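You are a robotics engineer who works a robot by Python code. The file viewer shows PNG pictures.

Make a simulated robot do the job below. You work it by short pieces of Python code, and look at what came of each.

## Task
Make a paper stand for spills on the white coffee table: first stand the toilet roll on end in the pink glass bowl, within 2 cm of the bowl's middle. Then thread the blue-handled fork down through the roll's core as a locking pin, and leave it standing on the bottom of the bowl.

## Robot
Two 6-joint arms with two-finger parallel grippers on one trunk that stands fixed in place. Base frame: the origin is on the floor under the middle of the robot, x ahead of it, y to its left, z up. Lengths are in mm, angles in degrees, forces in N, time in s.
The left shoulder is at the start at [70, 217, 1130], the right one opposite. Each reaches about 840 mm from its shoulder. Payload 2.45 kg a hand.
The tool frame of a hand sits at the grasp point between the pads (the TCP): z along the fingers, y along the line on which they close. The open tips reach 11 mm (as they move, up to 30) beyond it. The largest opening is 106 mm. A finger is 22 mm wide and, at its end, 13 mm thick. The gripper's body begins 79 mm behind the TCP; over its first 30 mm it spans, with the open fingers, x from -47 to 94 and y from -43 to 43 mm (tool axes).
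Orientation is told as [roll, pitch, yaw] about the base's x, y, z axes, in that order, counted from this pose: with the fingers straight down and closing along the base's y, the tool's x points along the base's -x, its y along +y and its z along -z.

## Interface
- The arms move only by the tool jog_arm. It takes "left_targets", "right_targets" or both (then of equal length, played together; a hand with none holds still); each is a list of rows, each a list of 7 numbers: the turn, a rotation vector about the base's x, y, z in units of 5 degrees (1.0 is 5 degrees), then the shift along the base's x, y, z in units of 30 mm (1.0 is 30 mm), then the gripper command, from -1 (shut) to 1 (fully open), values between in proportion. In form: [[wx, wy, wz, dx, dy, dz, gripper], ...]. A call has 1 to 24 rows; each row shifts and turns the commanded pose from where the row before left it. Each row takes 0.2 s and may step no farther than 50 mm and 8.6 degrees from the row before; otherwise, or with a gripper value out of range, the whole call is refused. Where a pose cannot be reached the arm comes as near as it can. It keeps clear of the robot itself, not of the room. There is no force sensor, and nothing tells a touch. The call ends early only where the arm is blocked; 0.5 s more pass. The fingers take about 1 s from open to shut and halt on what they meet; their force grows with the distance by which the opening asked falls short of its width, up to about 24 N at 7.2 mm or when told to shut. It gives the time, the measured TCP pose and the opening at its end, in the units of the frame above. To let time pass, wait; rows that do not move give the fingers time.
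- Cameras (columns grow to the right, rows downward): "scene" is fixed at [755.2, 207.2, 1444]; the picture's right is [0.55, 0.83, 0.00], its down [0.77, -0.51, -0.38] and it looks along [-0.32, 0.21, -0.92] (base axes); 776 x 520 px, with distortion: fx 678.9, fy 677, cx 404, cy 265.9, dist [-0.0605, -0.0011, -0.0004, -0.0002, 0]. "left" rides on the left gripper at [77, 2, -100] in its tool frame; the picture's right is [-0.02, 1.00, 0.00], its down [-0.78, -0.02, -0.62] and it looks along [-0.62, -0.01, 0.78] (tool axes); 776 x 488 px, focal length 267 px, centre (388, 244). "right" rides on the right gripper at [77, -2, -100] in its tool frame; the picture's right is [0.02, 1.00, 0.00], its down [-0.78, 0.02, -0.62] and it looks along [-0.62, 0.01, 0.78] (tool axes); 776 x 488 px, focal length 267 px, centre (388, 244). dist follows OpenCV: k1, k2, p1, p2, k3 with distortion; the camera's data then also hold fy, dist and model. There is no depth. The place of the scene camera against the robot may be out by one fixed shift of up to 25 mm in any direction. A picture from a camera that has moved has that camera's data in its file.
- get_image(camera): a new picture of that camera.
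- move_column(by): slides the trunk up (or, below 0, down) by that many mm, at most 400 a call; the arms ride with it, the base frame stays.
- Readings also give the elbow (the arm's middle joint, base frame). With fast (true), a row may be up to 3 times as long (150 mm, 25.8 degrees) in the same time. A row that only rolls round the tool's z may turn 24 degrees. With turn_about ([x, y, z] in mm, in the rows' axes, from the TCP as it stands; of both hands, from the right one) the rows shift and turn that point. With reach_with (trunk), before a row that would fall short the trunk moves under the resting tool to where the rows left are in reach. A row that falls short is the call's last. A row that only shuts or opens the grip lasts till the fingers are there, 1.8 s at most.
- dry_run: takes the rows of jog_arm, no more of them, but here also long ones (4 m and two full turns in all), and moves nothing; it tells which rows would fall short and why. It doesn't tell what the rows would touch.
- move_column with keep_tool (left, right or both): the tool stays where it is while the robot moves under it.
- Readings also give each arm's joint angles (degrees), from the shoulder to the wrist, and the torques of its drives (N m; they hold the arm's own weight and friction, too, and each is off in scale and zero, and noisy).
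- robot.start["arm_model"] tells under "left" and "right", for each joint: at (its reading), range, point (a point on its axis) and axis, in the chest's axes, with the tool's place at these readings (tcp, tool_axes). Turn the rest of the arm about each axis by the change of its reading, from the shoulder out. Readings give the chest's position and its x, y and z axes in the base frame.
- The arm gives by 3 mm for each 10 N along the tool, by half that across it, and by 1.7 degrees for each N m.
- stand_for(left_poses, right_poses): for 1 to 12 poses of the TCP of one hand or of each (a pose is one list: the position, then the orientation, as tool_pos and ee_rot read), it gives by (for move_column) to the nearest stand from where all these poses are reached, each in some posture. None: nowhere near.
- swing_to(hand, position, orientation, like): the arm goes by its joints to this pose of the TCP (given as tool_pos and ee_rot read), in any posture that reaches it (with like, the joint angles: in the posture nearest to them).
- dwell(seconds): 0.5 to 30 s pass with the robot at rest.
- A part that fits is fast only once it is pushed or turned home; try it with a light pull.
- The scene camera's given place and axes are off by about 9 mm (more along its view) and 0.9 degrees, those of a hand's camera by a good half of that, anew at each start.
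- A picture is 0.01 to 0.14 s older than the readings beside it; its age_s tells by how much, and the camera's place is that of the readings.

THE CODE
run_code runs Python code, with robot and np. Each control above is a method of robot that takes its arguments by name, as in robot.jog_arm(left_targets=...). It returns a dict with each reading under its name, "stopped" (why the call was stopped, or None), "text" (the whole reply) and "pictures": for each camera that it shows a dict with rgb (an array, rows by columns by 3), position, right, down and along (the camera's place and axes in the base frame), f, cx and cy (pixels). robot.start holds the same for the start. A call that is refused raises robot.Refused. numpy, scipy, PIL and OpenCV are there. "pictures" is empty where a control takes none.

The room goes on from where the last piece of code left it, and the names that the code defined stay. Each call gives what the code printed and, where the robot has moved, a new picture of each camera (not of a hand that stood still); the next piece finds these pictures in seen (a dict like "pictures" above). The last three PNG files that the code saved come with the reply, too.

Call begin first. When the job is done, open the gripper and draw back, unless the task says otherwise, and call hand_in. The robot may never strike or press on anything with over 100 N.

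Request:
begin()

```text
The code runs in /workdir/runs/start0.
time: 0.0
left_tool_pos: [201.9, 308.9, 645.4]
left_ee_rot: [-0.1, 0.2, 0.0]
left_opening: 105.9
left_joint angles: [-52.7, 57.7, 0.0, 131.1, 33.7, -67.2, 37.1]
left_joint torques: [0.53, 3.9, -0.12, 6.45, 0.05, 0.01, 0.0]
left_elbow: [-38.4, 470.3, 1009.8]
right_tool_pos: [604.1, 29.3, 703.8]
right_ee_rot: [-0.1, 0.1, 0.0]
right_opening: 105.9
right_joint angles: [66.1, -23.2, 0.0, 4.6, -9.6, -72.6, 24.3]
right_joint torques: [18.4, -3.46, -1.35, 7.27, 0.15, -0.19, -0.14]
right_elbow: [334.1, -95.2, 1047.4]
trunk travel left (down, up): [-603.0, 337.0]
chest position: [1.9, 1.8, 1131.4]
chest axes: [[1.0, 0.0, -0.0022], [0.0, 1.0, -0.0016], [0.0022, 0.0016, 1.0]]
at 0 s; pictures: scene, right, left
```

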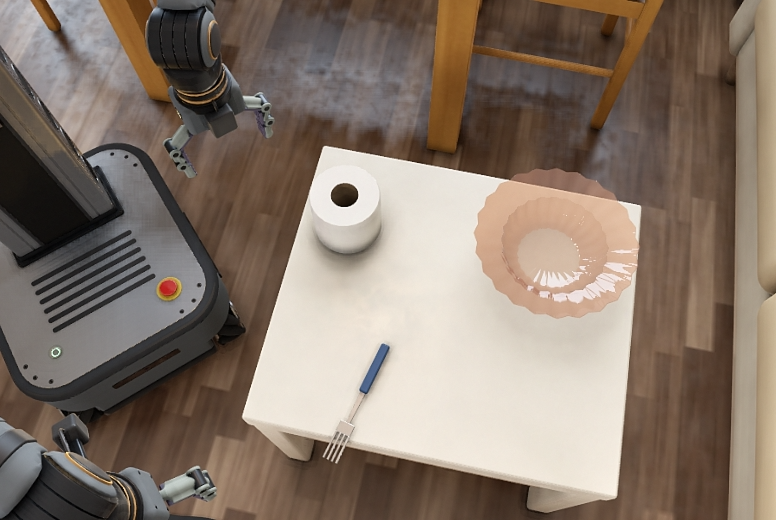

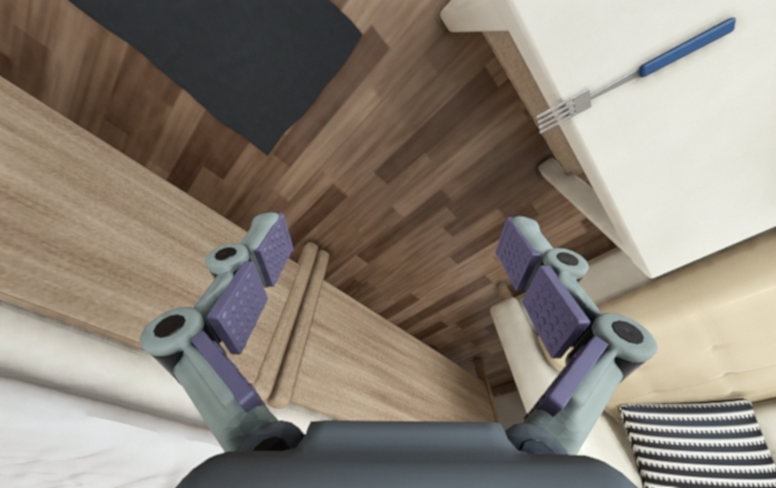

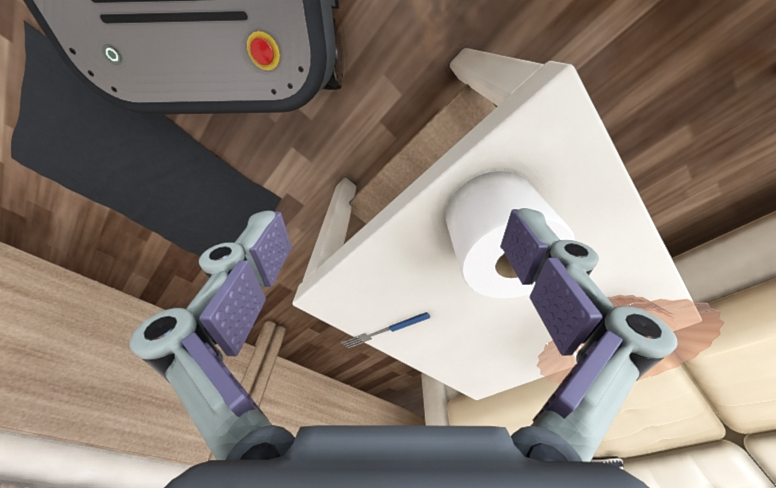

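```python
import numpy as np, cv2, json
from PIL import Image
s=robot.start
for k,v in s.items():
    if k=='pictures':
        for c,p in v.items():
            print(c,{kk:(vv if kk!='rgb' else vv.shape) for kk,vv in p.items()})
    else: print(k,v)
print([m for m in dir(robot) if not m.startswith('_')])
for c,p in s['pictures'].items():
    im=Image.fromarray(p['rgb']); im=im.resize((im.width*2,im.height*2),Image.LANCZOS); im.save(f'{c}0.png')
```

```text
stopped None
text time: 0.0
left_tool_pos: [201.9, 308.9, 645.4]
left_ee_rot: [-0.1, 0.2, 0.0]
left_opening: 105.9
left_joint angles: [-52.7, 57.7, 0.0, 131.1, 33.7, -67.2, 37.1]
left_joint torques: [0.53, 3.9, -0.12, 6.45, 0.05, 0.01, 0.0]
left_elbow: [-38.4, 470.3, 1009.8]
right_tool_pos: [604.1, 29.3, 703.8]
right_ee_rot: [-0.1, 0.1, 0.0]
right_opening: 105.9
right_joint angles: [66.1, -23.2, 0.0, 4.6, -9.6, -72.6, 24.3]
right_joint torques: [18.4, -3.46, -1.35, 7.27, 0.15, -0.19, -0.14]
right_elbow: [334.1, -95.2, 1047.4]
trunk travel left (down, up): [-603.0, 337.0]
chest position: [1.9, 1.8, 1131.4]
chest axes: [[1.0, 0.0, -0.0022], [0.0, 1.0, -0.0016], [0.0022, 0.0016, 1.0]]
time 0.0
left_tool_pos [201.9, 308.9, 645.4]
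left_ee_rot [-0.1, 0.2, 0.0]
left_opening 105.9
left_joint angles [-52.7, 57.7, 0.0, 131.1, 33.7, -67.2, 37.1]
left_joint torques [0.53, 3.9, -0.12, 6.45, 0.05, 0.01, 0.0]
left_elbow [-38.4, 470.3, 1009.8]
right_tool_pos [604.1, 29.3, 703.8]
right_ee_rot [-0.1, 0.1, 0.0]
right_opening 105.9
right_joint angles [66.1, -23.2, 0.0, 4.6, -9.6, -72.6, 24.3]
right_joint torques [18.4, -3.46, -1.35, 7.27, 0.15, -0.19, -0.14]
right_elbow [334.1, -95.2, 1047.4]
trunk travel left (down, up) [-603.0, 337.0]
chest position [1.9, 1.8, 1131.4]
chest axes [[1.0, 0.0, -0.0022], [0.0, 1.0, -0.0016], [0.0022, 0.0016, 1.0]]
scene {'position': array([ 755.2,  207.2, 1444. ]), 'right': array([0.5509, 0.8346, 0.    ]), 'down': array([ 0.7711, -0.509 , -0.3825]), 'along': array([-0.3192,  0.2107, -0.9239]), 'f': 678.9, 'cx': 404.0, 'cy': 265.9, 'fy': 677.0, 'dist': array([-0.0605, -0.0011, -0.0004, -0.0002,  0.    ]), 'model': 'radial', 'age_s': 0.042, 'rgb': (520, 776, 3)}
right {'position': array([526.6,  27.8, 804.8]), 'right': array([-0.0238,  0.9998, -0.0018]), 'down': array([0.7844, 0.0197, 0.62  ]), 'along': array([ 0.6198,  0.0133, -0.7846]), 'f': 267.3, 'cx': 388.0, 'cy': 244.0, 'age_s': 0.03, 'rgb': (488, 776, 3)}
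left {'position': array([125.7, 309.8, 746.6]), 'right': array([ 2.190e-02,  9.998e-01, -3.000e-04]), 'down': array([ 0.7835, -0.0171,  0.6211]), 'along': array([ 0.621 , -0.0138, -0.7837]), 'f': 267.3, 'cx': 388.0, 'cy': 244.0, 'age_s': 0.032, 'rgb': (488, 776, 3)}
arm_model {'left': {'at': [-52.73, 57.75, 0.0, 131.14, 33.69, -67.22, 37.12], 'range': [[-66.0, 170.0], [-23.0, 147.0], [0.0, 0.0], [2.0, 144.0], [-164.0, 164.0], [-115.0, 55.0], [-172.0, 172.0]], 'point': [[67.5, 145.8, 0.8], [67.5, 214.8, 0.9], [29.6, 290.4, -27.9], [-40.8, 466.7, -118.6], [37.6, 428.3, -181.1], [199.0, 306.4, -265.7], [199.2, 306.5, -320.7]], 'axis': [[0.0, -1.0, -0.0016], [0.6073, 0.0013, -0.7945], [0.0, 0.0, 0.0], [-0.6719, -0.5328, -0.5145], [-0.7363, 0.5558, 0.3859], [-0.6036, -0.7973, -0.0033], [-0.0031, -0.0018, 1.0]], 'slides': [False, False, False, False, False, False, False], 'tcp': [199.7, 306.8, -482.7], 'tool_axes': [[-1.0, 0.0001, -0.0031], [0.0001, 1.0, 0.0018], [0.0031, 0.0018, -1.0]]}, 'right': {'at': [66.13, -23.24, 0.0, 4.56, -9.59, -72.58, 24.28], 'range': [[-66.0, 170.0], [-23.0, 147.0], [0.0, 0.0], [2.0, 144.0], [-164.0, 164.0], [-115.0, 55.0], [-172.0, 172.0]], 'point': [[67.5, -149.5, 0.4], [67.5, -218.5, 0.2], [142.6, -183.2, -32.7], [329.7, -101.0, -82.6], [409.6, -59.4, -140.9], [600.4, 27.0, -205.6], [600.6, 27.1, -260.6]], 'axis': [[0.0, -1.0, -0.0016], [-0.4025, 0.0015, -0.9154], [0.0, 0.0, 0.0], [0.3612, -0.9186, -0.1603], [0.8705, 0.3938, -0.2953], [0.4118, -0.9113, -0.0012], [0.0034, 0.0028, -1.0]], 'slides': [False, False, False, False, False, False, False], 'tcp': [601.2, 27.6, -422.6], 'tool_axes': [[-1.0, -0.0007, -0.0034], [-0.0008, 1.0, 0.0028], [0.0034, 0.0028, -1.0]]}}
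['Refused', 'start']
at 0 s; pictures: scene0.png, right0.png, left0.png
```

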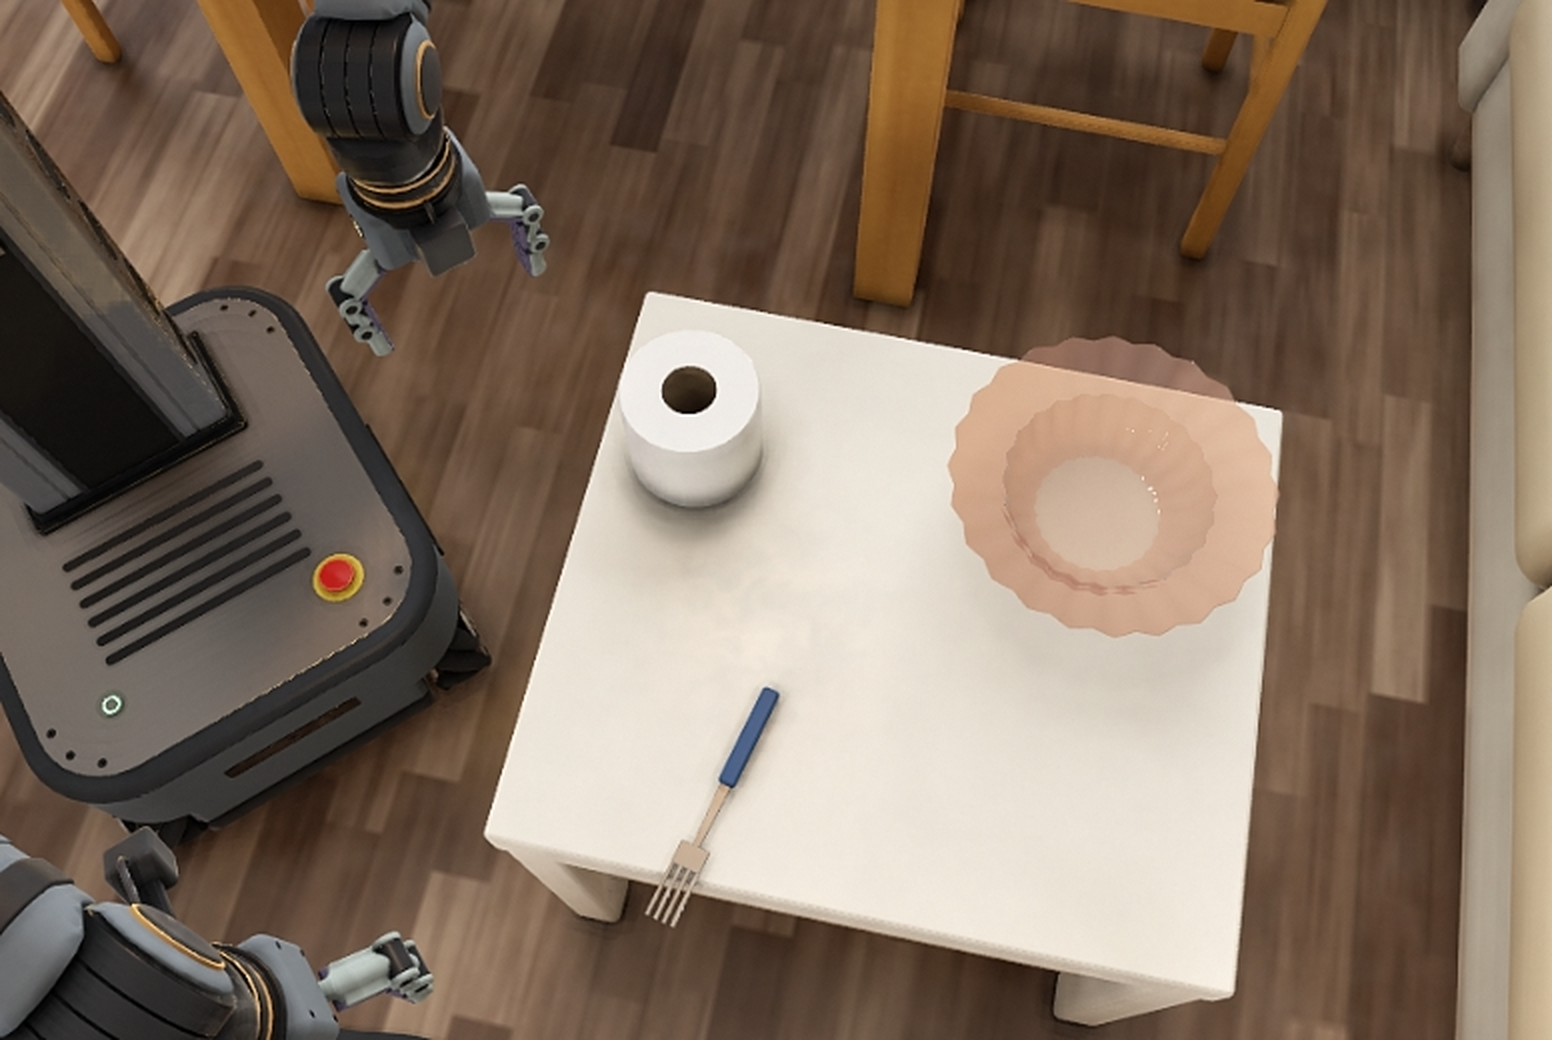

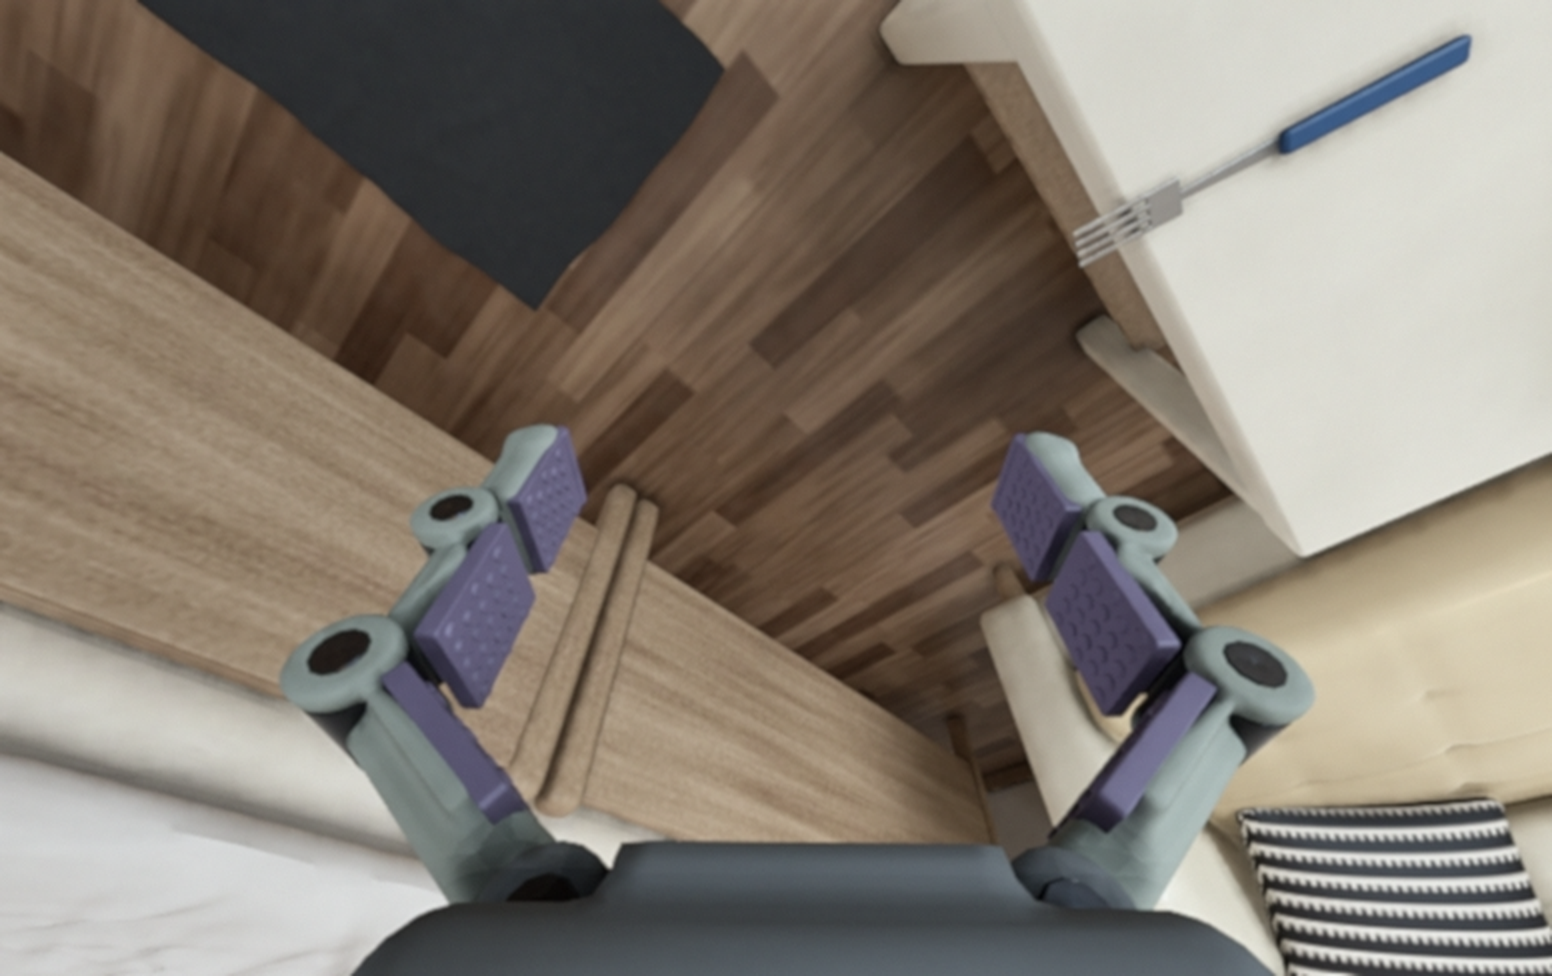

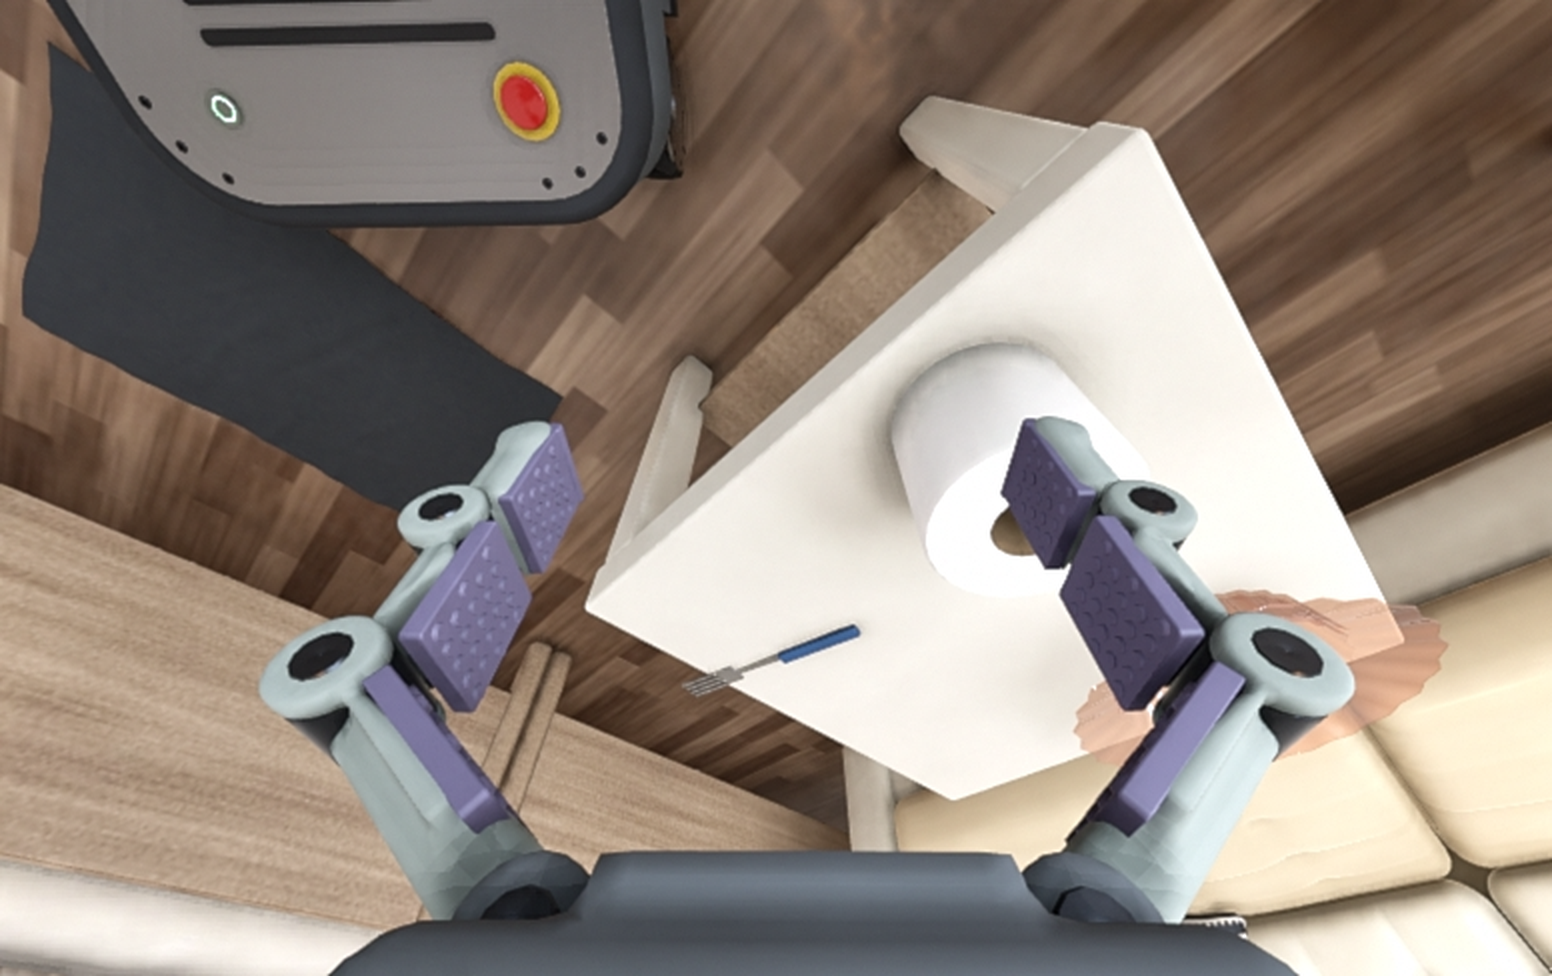

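```python
from scipy.spatial.transform import Rotation as Rot
from scipy.optimize import least_squares
np.set_printoptions(precision=1,suppress=True,linewidth=160)
def ray(p,u,v):
    fy=p.get('fy',p['f'])
    if 'dist' in p:
        K=np.array([[p['f'],0,p['cx']],[0,fy,p['cy']],[0,0,1.]])
        x,y=cv2.undistortPoints(np.array([[[u,v]]],float),K,np.array(p['dist'],float))[0,0]
    else:
        x,y=(u-p['cx'])/p['f'],(v-p['cy'])/fy
    d=x*np.array(p['right'])+y*np.array(p['down'])+np.array(p['along'])
    return np.array(p['position'],float),d/np.linalg.norm(d)
def proj(p,X):
    X=np.atleast_2d(np.array(X,float))-p['position']
    c=np.stack([X@p['right'],X@p['down'],X@p['along']],1)
    x=c[:,0]/c[:,2];y=c[:,1]/c[:,2]
    if 'dist' in p:
        k1,k2,p1,p2,k3=p['dist'];r2=x*x+y*y;k=1+k1*r2+k2*r2**2+k3*r2**3
        x,y=x*k+2*p1*x*y+p2*(r2+2*x*x),y*k+p1*(r2+2*y*y)+2*p2*x*y
    return np.stack([p['cx']+p['f']*x,p['cy']+p.get('fy',p['f'])*y],1)
def onz(p,u,v,z):
    o,d=ray(p,u,v);return o+d*(z-o[2])/d[2]
def tri(obs):
    A=np.zeros((3,3));b=np.zeros(3);rs=[]
    for p,u,v in obs:
        o,d=ray(p,u,v);M=np.eye(3)-np.outer(d,d);A+=M;b+=M@o;rs.append((o,M))
    X=np.linalg.solve(A,b)
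    return X,np.array([np.linalg.norm(M@(X-o)) for o,M in rs])
P0=s['pictures'];S,L,R=P0['scene'],P0['left'],P0['right']
def h(p,u,v): return (p,u/2-0.25,v/2-0.25)
print('corner near-left',tri([h(S,648,293),h(L,1143,130)]))
print('corner near-right',tri([h(S,485,833),h(L,587,607)]))
print('corner far-right',tri([h(S,1234,992),h(L,953,799),h(R,1303,555)]))
print('corner far-left',tri([h(S,1283,411),h(L,1404,640)]))
print('handle end',tri([h(S,770,689),h(L,859,630),h(R,1469,47)]))
print('handle start',tri([h(S,728,784),h(L,781,657),h(R,1283,142)]))
print('tips',tri([h(S,660,920),h(L,687,690),h(R,1078,249)]))
print('hole',tri([h(S,689,389),h(L,1020,530)]))
```

```text
corner near-left (array([155.8, 449.2, 474.7]), array([14.5, 14.5]))
corner near-right (array([486.2, 121.4, 449.6]), array([16.7, 16.7]))
corner far-right (array([863.1, 505.2, 459.6]), array([17.9, 12.6,  6.2]))
corner far-left (array([531.1, 829.9, 460.6]), array([13.8, 13.8]))
handle end (array([507.3, 356.2, 466.6]), array([19.6, 15.8,  7. ]))
handle start (array([549.8, 291.2, 463.7]), array([18.7, 13.9,  7.1]))
tips (array([606.2, 200. , 462.9]), array([19.2, 12.3,  9.3]))
hole (array([300.8, 409.4, 559.7]), array([11.1, 11.1]))
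at 0 s; pictures: none, as the robot has not moved
```

```python
R0=np.diag([-1.,1,-1])
def rpy2R(r): return Rot.from_euler('xyz',r,degrees=True).as_matrix()@R0
def R2rpy(Rm): return Rot.from_matrix(Rm@R0.T).as_euler('xyz',degrees=True)
st=dict(s)
grip={'left':1.0,'right':1.0}
def upd(r):
    for k,v in r.items():
        if k not in('pictures',): st[k]=v
    return r
def pose(hd): return np.array(st[hd+'_tool_pos'],float),rpy2R(st[hd+'_ee_rot'])
def show(hd):
    print(hd,'t',st['time'],'pos',st[hd+'_tool_pos'],'rot',st[hd+'_ee_rot'],'open',st[hd+'_opening'],'q',st[hd+'_joint angles'],'elbow',st[hd+'_elbow'],'chest',st['chest position'][2],'stopped',st['stopped'])
def rows_to(hd,p,Rm=None,g=None,step=30,astep=6,frm=None):
    p0,Rc=pose(hd) if frm is None else frm
    if Rm is None: Rm=Rc
    if g is None: g=grip[hd]
    dp=np.array(p,float)-p0
    w=Rot.from_matrix(Rm@Rc.T).as_rotvec(degrees=True)
    n=int(max(1,np.ceil(np.linalg.norm(dp)/step),np.ceil(np.linalg.norm(w)/astep)))
    return [[*(w/n/5).tolist(),*(dp/n/30).tolist(),float(g)] for _ in range(n)]
def play(hd,rows,**kw):
    for i in range(0,len(rows),24):
        r=upd(robot.jog_arm(**{hd+'_targets':rows[i:i+24]},**kw))
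        grip[hd]=rows[i:i+24][-1][6]
        if r['stopped']: print('STOPPED',r['stopped']);break
    return r
def goto(hd,p,Rm=None,g=None,step=30,astep=6,**kw):
    r=play(hd,rows_to(hd,p,Rm,g,step,astep),**kw);show(hd);return r
def dry(hd,p,Rm=None):
    r=robot.dry_run(**{hd+'_targets':rows_to(hd,p,Rm,None,2000,170)});print(r['text']);return r
def crop(p,box,sc,name):
    im=Image.fromarray(p['rgb'] if isinstance(p,dict) else p).crop(box);im=im.resize((im.width*sc,im.height*sc),Image.BICUBIC);im.save(name)
for n,(u,v,z) in dict(bowlbottom=(548.5,256,465),leg=(443,150,0),leg2=(160,98,0),stool=(597,127,0),sofa=(730,300,300),rollc=(344.5,194.5,560),rolll=(310,196,560),rollr=(380.5,196,560),holel=(331,194.5,560),holer=(358,194.5,560)).items():
    print(n,onz(S,u,v,z))
print('L,R only')
print(tri([h(L,953,799),h(R,1303,555)]),tri([h(L,859,630),h(R,1469,47)]),tri([h(L,781,657),h(R,1283,142)]),tri([h(L,687,690),h(R,1078,249)]))
print(robot.stand_for(left_poses=[[560,700,600,0,0,45]])['text'])
```

```text
bowlbottom [528.2 629.7 465. ]
leg [ 49.  789.4   0. ]
leg2 [-488.1  268.2    0. ]
stool [ 207.  1155.8    0. ]
sofa [741.7 924.4 300. ]
rollc [306.  398.5 560. ]
rolll [280.  354.7 560. ]
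rollr [337.4 441.5 560. ]
holel [295.  381.9 560. ]
holer [317.  415.1 560. ]
L,R only
(array([867.6, 519.5, 456.6]), array([0.3, 0.3])) (array([511.1, 372.5, 459.1]), array([0.6, 0.6])) (array([552.5, 304.6, 457.6]), array([0.1, 0.1])) (array([609. , 211.9, 457. ]), array([1.8, 1.8]))
by: None
at 0 s; pictures: scene
```

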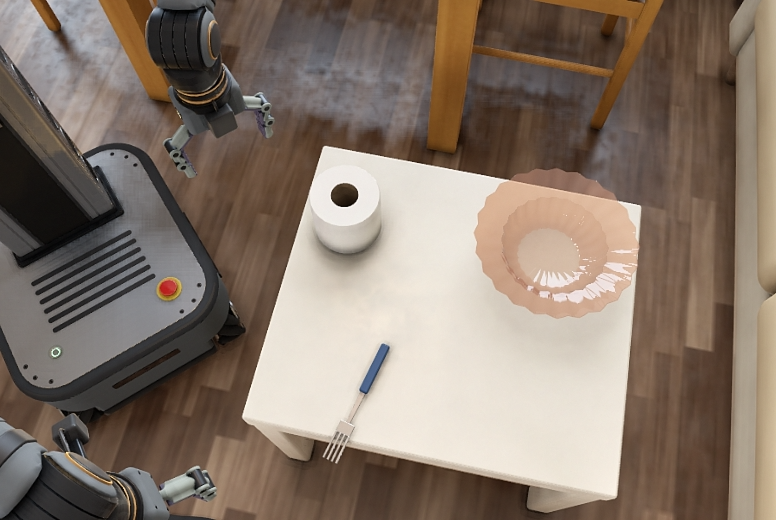

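```python
views={}
def snap(hd,name):
    r=robot.get_image(camera=hd);p=r['pictures'][hd];p['tcp']=pose(hd);p['hand']=hd;views[name]=p
    return p
for n,p,hd in(('L0',L,'left'),('R0',R,'right')):
    p['tcp']=(np.array(s[hd+'_tool_pos']),rpy2R(s[hd+'_ee_rot']));p['hand']=hd;views[n]=p
goto('left',[230,330,780]);
goto('left',[250,350,800],rpy2R([0,-20,110]));
p=snap('left','Lside');Image.fromarray(p['rgb']).save('side.png')
goto('left',[330,400,720],rpy2R([0,10,45]));
p=snap('left','L1');crop(p,(0,0,776,488),2,'L1.png')
```

```text
left t 1.0 pos [206.7, 309.7, 666.4] rot [-0.2, -0.1, 0.2] open 105.9 q [-61.0, 89.0, 0.0, 134.4, 37.8, -51.5, 63.3] elbow [78.0, 514.3, 1103.8] chest 1131.5 stopped None
left t 1.7 pos [206.3, 310.1, 669.0] rot [0.3, 0.0, 1.4] open 105.9 q [-61.4, 91.9, 0.0, 134.9, 37.9, -51.1, 67.3] elbow [96.6, 516.7, 1109.0] chest 1130.0 stopped None
left t 2.8 pos [209.4, 310.4, 668.3] rot [0.2, 0.1, 2.0] open 105.9 q [-60.9, 91.2, 0.0, 134.8, 38.4, -51.4, 66.9] elbow [92.1, 515.1, 1107.4] chest 1128.9 stopped None
at 3 s; pictures: scene, left, side.png, L1.png
```

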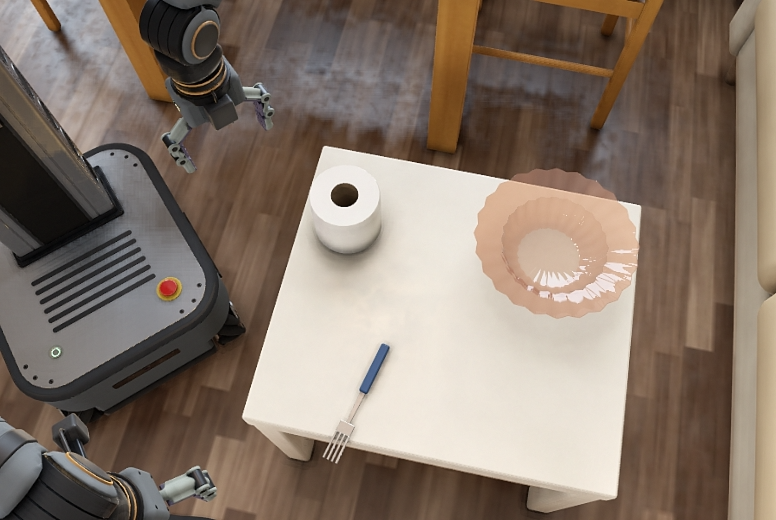

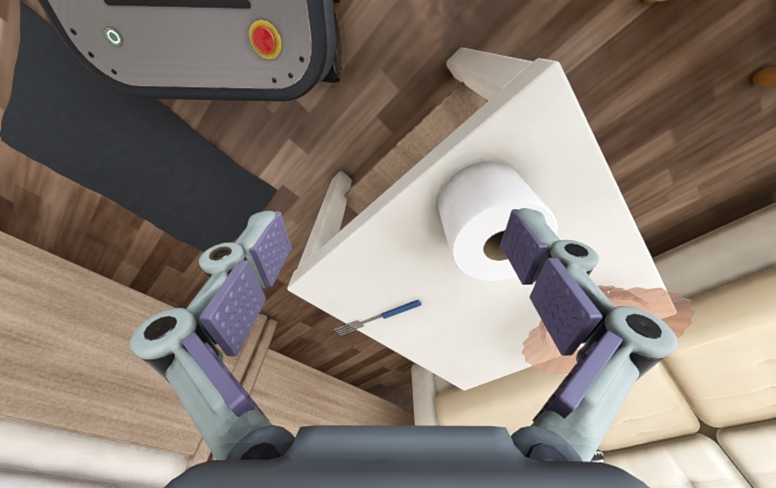

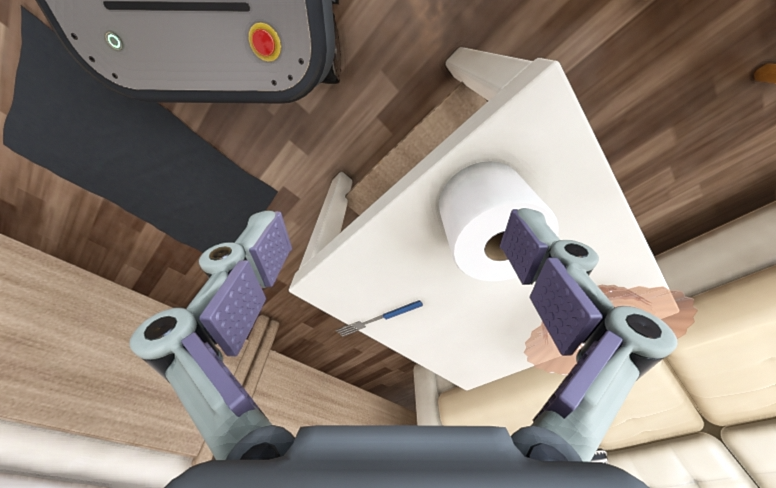

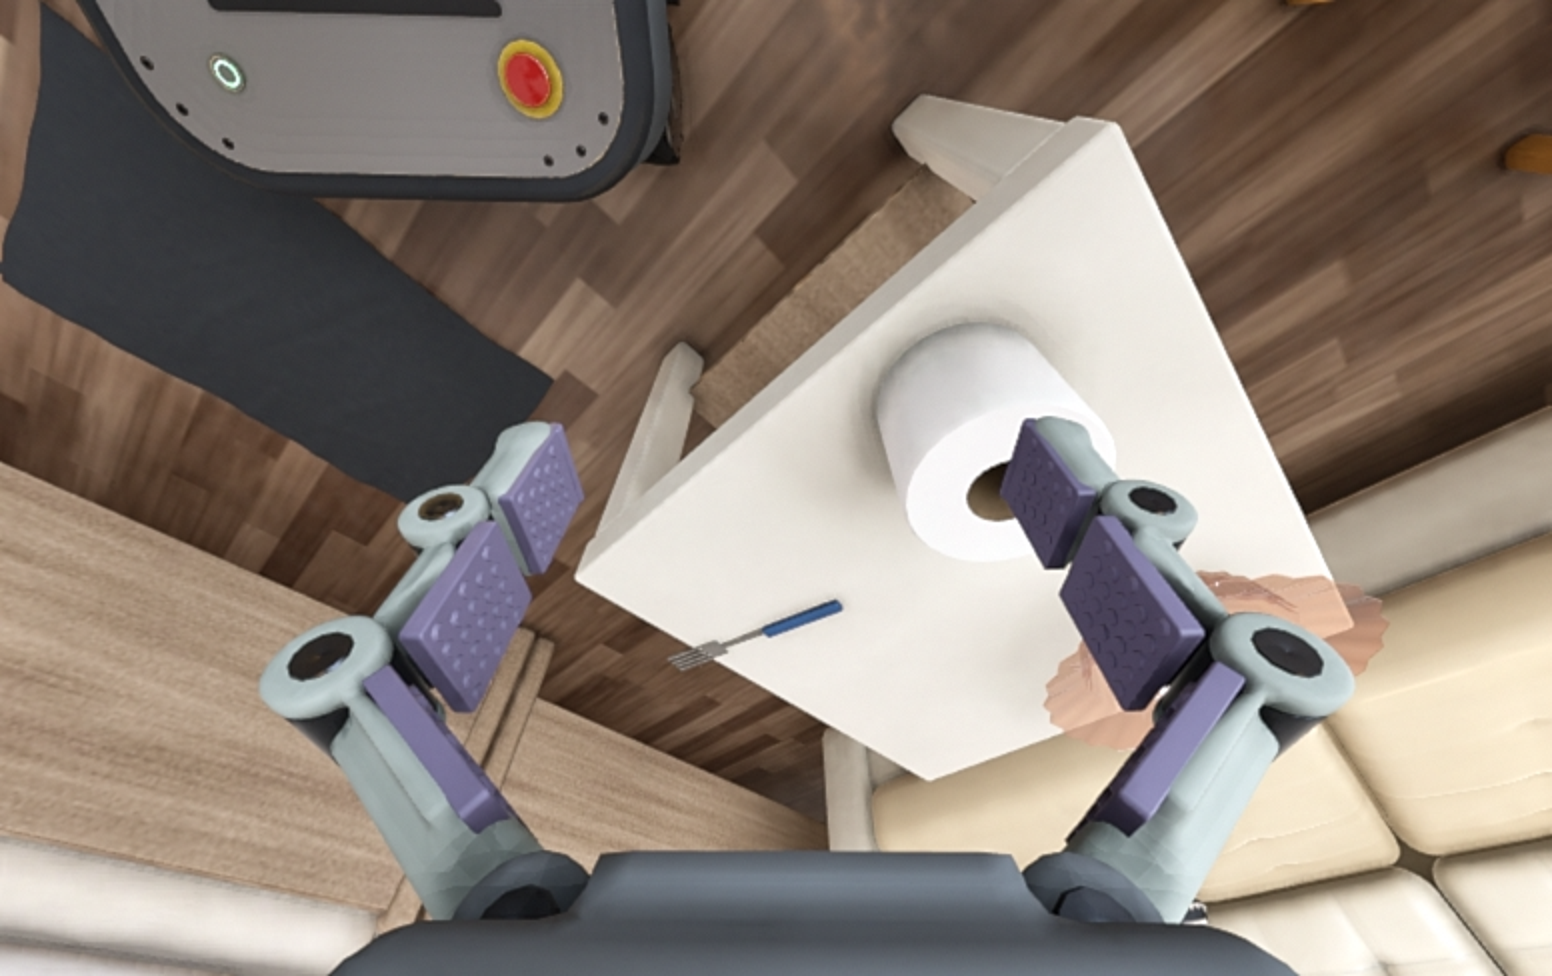

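```python
print(st['text'][:1500])
AM=s['arm_model']
def fk(hd,q,chest=None,allpts=False):
    m=AM[hd];Rm=np.eye(3);t=np.zeros(3);pts=[]
    for i in range(7):
        a=np.array(m['axis'][i]);pt=np.array(m['point'][i])
        pts.append(Rm@pt+t)
        if np.linalg.norm(a)<.5: continue
        Ri=Rot.from_rotvec(a/np.linalg.norm(a)*np.radians(q[i]-m['at'][i])).as_matrix()
        t=t+Rm@(pt-Ri@pt);Rm=Rm@Ri
    c=np.array(st['chest position'],float)
    if chest is not None: c[2]=chest
    C=np.array(st['chest axes']).T
    p=c+C@(Rm@np.array(m['tcp'])+t);Rt=C@Rm@np.array(m['tool_axes']).T
    if allpts: return p,Rt,[c+C@x for x in pts]
    return p,Rt
IDX=[0,1,3,4,5,6]
def ik(hd,p,Rm,chest=None,q0=None,n=1):
    rg=np.array(AM[hd]['range'])[IDX];sols=[]
    def full(x):
        q=np.zeros(7);q[IDX]=x;return q
    def f(x):
        pp,RR=fk(hd,full(x),chest)
        return np.r_[pp-p,Rot.from_matrix(RR@Rm.T).as_rotvec()*300]
    rng=np.random.default_rng(0)
    for k in range(n):
        x0=np.array(q0 if q0 is not None else st[hd+'_joint angles'])[IDX] if k==0 else rng.uniform(rg[:,0],rg[:,1])
        r=least_squares(f,np.clip(x0,rg[:,0]+.1,rg[:,1]-.1),bounds=(rg[:,0],rg[:,1]),max_nfev=60)
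        e=np.linalg.norm(r.fun)
        if n==1: return full(r.x),e
        if e<1 and not any(np.abs(full(r.x)-x).max()<3 for x in sols): sols.append(full(r.x))
    return sols
p,Rm=fk('left',st['left_joint angles']);print(p,R2rpy(Rm))
import time;t=time.time()
for ch in (1130,1000,900,800):
  for nm,pp,r in(('roll',[303,415,540],[0,0,45]),('bowl',[530,655,550],[0,-20,45]),('bowlhi',[530,655,660],[0,-20,45])):
    print(ch,nm,[x.round() for x in ik('left',np.array(pp),rpy2R(r),ch,n=8)])
print(time.time()-t)
```

```text
time: 2.8
left_tool_pos: [209.4, 310.4, 668.3]
left_ee_rot: [0.2, 0.1, 2.0]
left_opening: 105.9
left_joint angles: [-60.9, 91.2, 0.0, 134.8, 38.4, -51.4, 66.9]
left_joint torques: [3.82, 3.77, 0.08, 5.04, -0.05, 0.06, 0.01]
left_elbow: [92.1, 515.1, 1107.4]
left hand out of reach, approached as far as the arm can: row 1 (row 1: the arm can't take that pose from this posture; short by 18.0 mm and 5.0 degrees)
right_tool_pos: [604.1, 29.3, 703.8]
right_ee_rot: [-0.2, 0.1, 0.0]
right_opening: 105.9
right_joint angles: [66.0, -23.3, 0.0, 4.7, -9.7, -72.8, 24.3]
right_joint torques: [17.58, -3.75, -1.56, 7.31, 0.12, -0.24, -0.16]
right_elbow: [333.0, -100.1, 1044.8]
left joints allow a turn about the tool's z of: [240.0, -110.0]
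trunk travel left (down, up): [-603.0, 337.0]
chest position: [3.1, 2.1, 1128.9]
chest axes: [[1.0, 0.0, -0.0025], [0.0, 1.0, -0.0017], [0.0025, 0.0017, 1.0]]
[208.1 309.4 669.2] [ 0.3 -0.1  2. ]
1130 roll [array([-21.,  37.,   0.,  89.,  37., -68.,  45.])]
1130 bowl []
1130 bowlhi [array([ 43.,  39.,   0.,  21.,  26., -53.,   8.])]
1000 roll [array([-46.,  90.,   0., 113.,  68., -48.,  77.]), array([ -46.,   90.,    0.,  113., -112.,   48., -103.])]
1000 bowl [array([ 37.,  41.,   0.,  32.,  28., -59.,  12.])]
1000 bowlhi [array([ 31.,  50.,   0.,  55.,  34., -77.,  19.])]
900 roll []
900 bowl [array([ 31.,  49.,   0.,  54.,  34., -76.,  19.])]
900 bowlhi [array([-48., 126.,   0.,  62., 132., -43.,  25.]), array([ 38.,  54.,   0.,  62.,  36., -90.,  20.]), array([ -48.,  126.,    0.,   62.,  -48.,   43., -155.])]
800 roll []
800 bowl [array([-49., 126.,   0.,  62., 133., -42.,  25.]), array([ 36.,  54.,   0.,  62.,  36., -89.,  20.]), array([ -49.,  126.,    0.,   62.,  -47.,   42., -155.])]
800 bowlhi [array([-35., 126.,   0.,  61., 128., -56.,  25.]), array([  53.,   54.,    0.,   61.,   29., -102.,   16.])]
7.288413763046265
at 3 s; pictures: none, as the robot has not moved
```

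```python
def play(hd,rows,**kw):
    for i in range(0,len(rows),24):
        r=upd(robot.jog_arm(**{hd+'_targets':rows[i:i+24]},**kw))
        grip[hd]=rows[i:i+24][-1][6]
        bad=[l for l in r['text'].split('\n') if 'out of reach' in l or 'short' in l or 'blocked' in l]
        if r['stopped'] or bad:
            print('STOPPED',r['stopped'],bad);show(hd);raise RuntimeError('move fell short')
    return r
def chk(hd,wps,chest=None,n=5,q0=None,frm=None):
    p0,Rc=pose(hd) if frm is None else frm;q=np.array(st[hd+'_joint angles']) if q0 is None else q0
    for p,Rm in wps:
        p=np.array(p,float);w=Rot.from_matrix(Rm@Rc.T).as_rotvec();em=0;mm=999
        for k in range(1,n+1):
            q,e=ik(hd,p0+(p-p0)*k/n,Rot.from_rotvec(w*k/n).as_matrix()@Rc,chest,q);em=max(em,e)
            rg=np.array(AM[hd]['range'])[IDX];mm=min(mm,np.min(np.minimum(q[IDX]-rg[:,0],rg[:,1]-q[IDX])))
        print(p,R2rpy(Rm),'q',q.round(),'err %.1f margin %.0f'%(em,mm),'elbow',fk(hd,q,chest,True)[2][3].round())
        p0,Rc=p,Rm
    return q
chk('left',[([300,380,660],rpy2R([0,0,10])),([320,420,670],rpy2R([0,0,45])),([400,480,690],rpy2R([0,-10,110])),([450,560,690],rpy2R([0,0,45]))])
goto('left',[300,380,660],rpy2R([0,0,10]))
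goto('left',[320,420,670],rpy2R([0,0,45]))
p=snap('left','L1');crop(p,(0,0,776,488),2,'L1.png')
```

```text
[300. 380. 660.] [ 0.  0. 10.] q [-61. 116.   0. 116.  65. -29.  67.] err 0.0 margin 5 elbow [ 198.  485. 1166.]
[320. 420. 670.] [ 0.  0. 45.] q [-55. 107.   0. 110.  77. -35.  81.] err 0.0 margin 6 elbow [ 159.  501. 1156.]
[400. 480. 690.] [ -0. -10. 110.] q [-64. 132.   0.  93. 109. -30. 132.] err 0.0 margin 2 elbow [ 264.  437. 1191.]
[450. 560. 690.] [ 0.  0. 45.] q [-66. 126.   0.  74. 145. -33.  23.] err 26.4 margin 0 elbow [ 244.  457. 1174.]
left t 4.1 pos [300.5, 380.9, 661.8] rot [-0.2, 0.4, 9.8] open 105.9 q [-34.9, 65.7, 0.0, 116.6, 53.5, -69.0, 35.6] elbow [26.5, 484.3, 1012.5] chest 1128.7 stopped None
left t 5.7 pos [321.5, 419.3, 667.1] rot [0.2, -0.3, 45.5] open 105.9 q [-33.0, 70.9, 0.0, 110.9, 59.8, -65.9, 67.4] elbow [43.3, 497.1, 1031.0] chest 1128.7 stopped None
at 6 s; pictures: scene, left, L1.png
```

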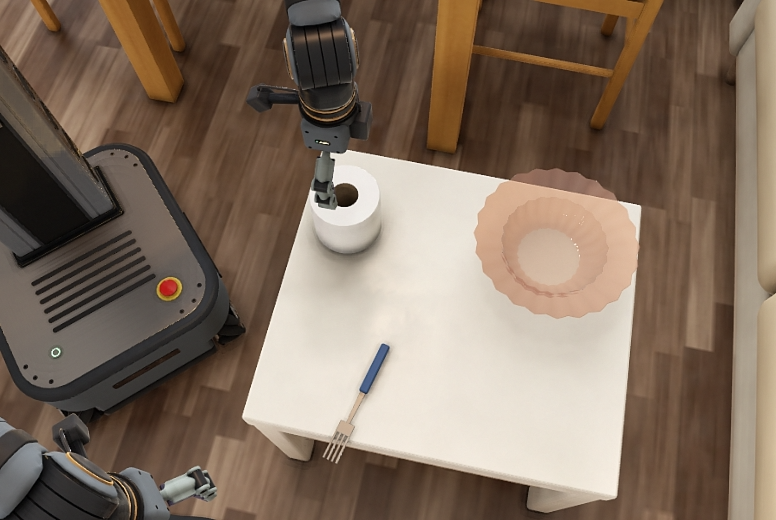

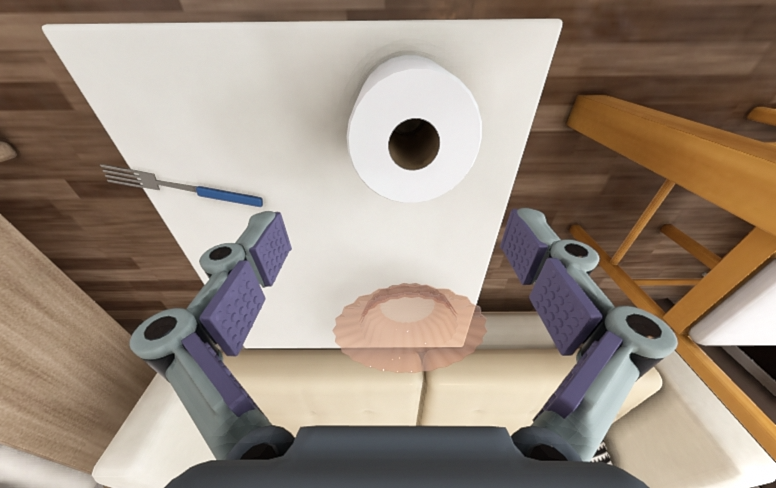

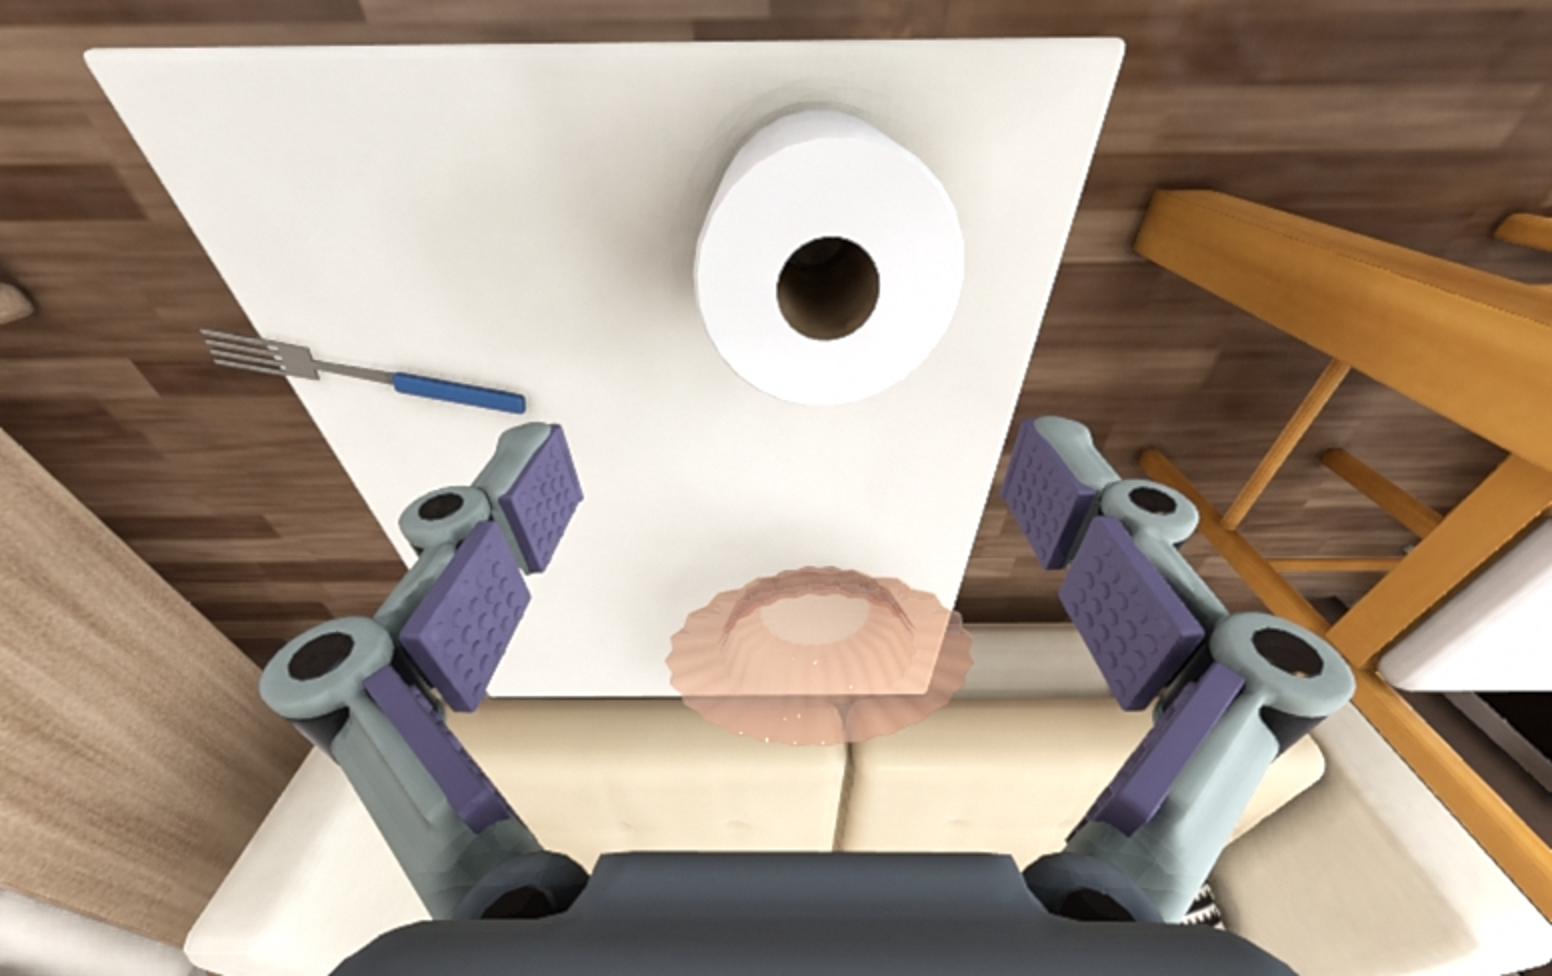

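```python
chk('left',[([380,470,690],rpy2R([0,-15,115])),([480,570,690],rpy2R([0,0,45]))])
goto('left',[380,470,690],rpy2R([0,-15,115]))
p=snap('left','L2');crop(p,(0,0,776,488),2,'L2.png')
goto('left',[470,560,690],rpy2R([0,0,45]))
p=snap('left','L3');crop(p,(0,0,776,488),2,'L3.png')
```

```text
[380. 470. 690.] [  0. -15. 115.] q [ -5.  46.   0.  98.  32. -98. 120.] err 0.0 margin 17 elbow [ 81. 430. 919.]
[480. 570. 690.] [ 0.  0. 45.] q [ 27.  43.   0.  52.  37. -87.  20.] err 0.0 margin 21 elbow [197. 419. 947.]
left t 8.6 pos [379.8, 468.0, 690.6] rot [0.0, -14.9, 114.7] open 105.9 q [-6.0, 46.3, 0.0, 98.9, 33.1, -97.7, 120.3] elbow [79.8, 429.9, 924.1] chest 1128.7 stopped None
left t 11.6 pos [467.9, 563.4, 691.0] rot [-0.1, 0.0, 45.1] open 105.9 q [20.8, 45.0, 0.0, 59.2, 41.5, -87.9, 23.8] elbow [171.1, 428.9, 943.6] chest 1129.9 stopped None
at 12 s; pictures: scene, left, L2.png, L3.png
```

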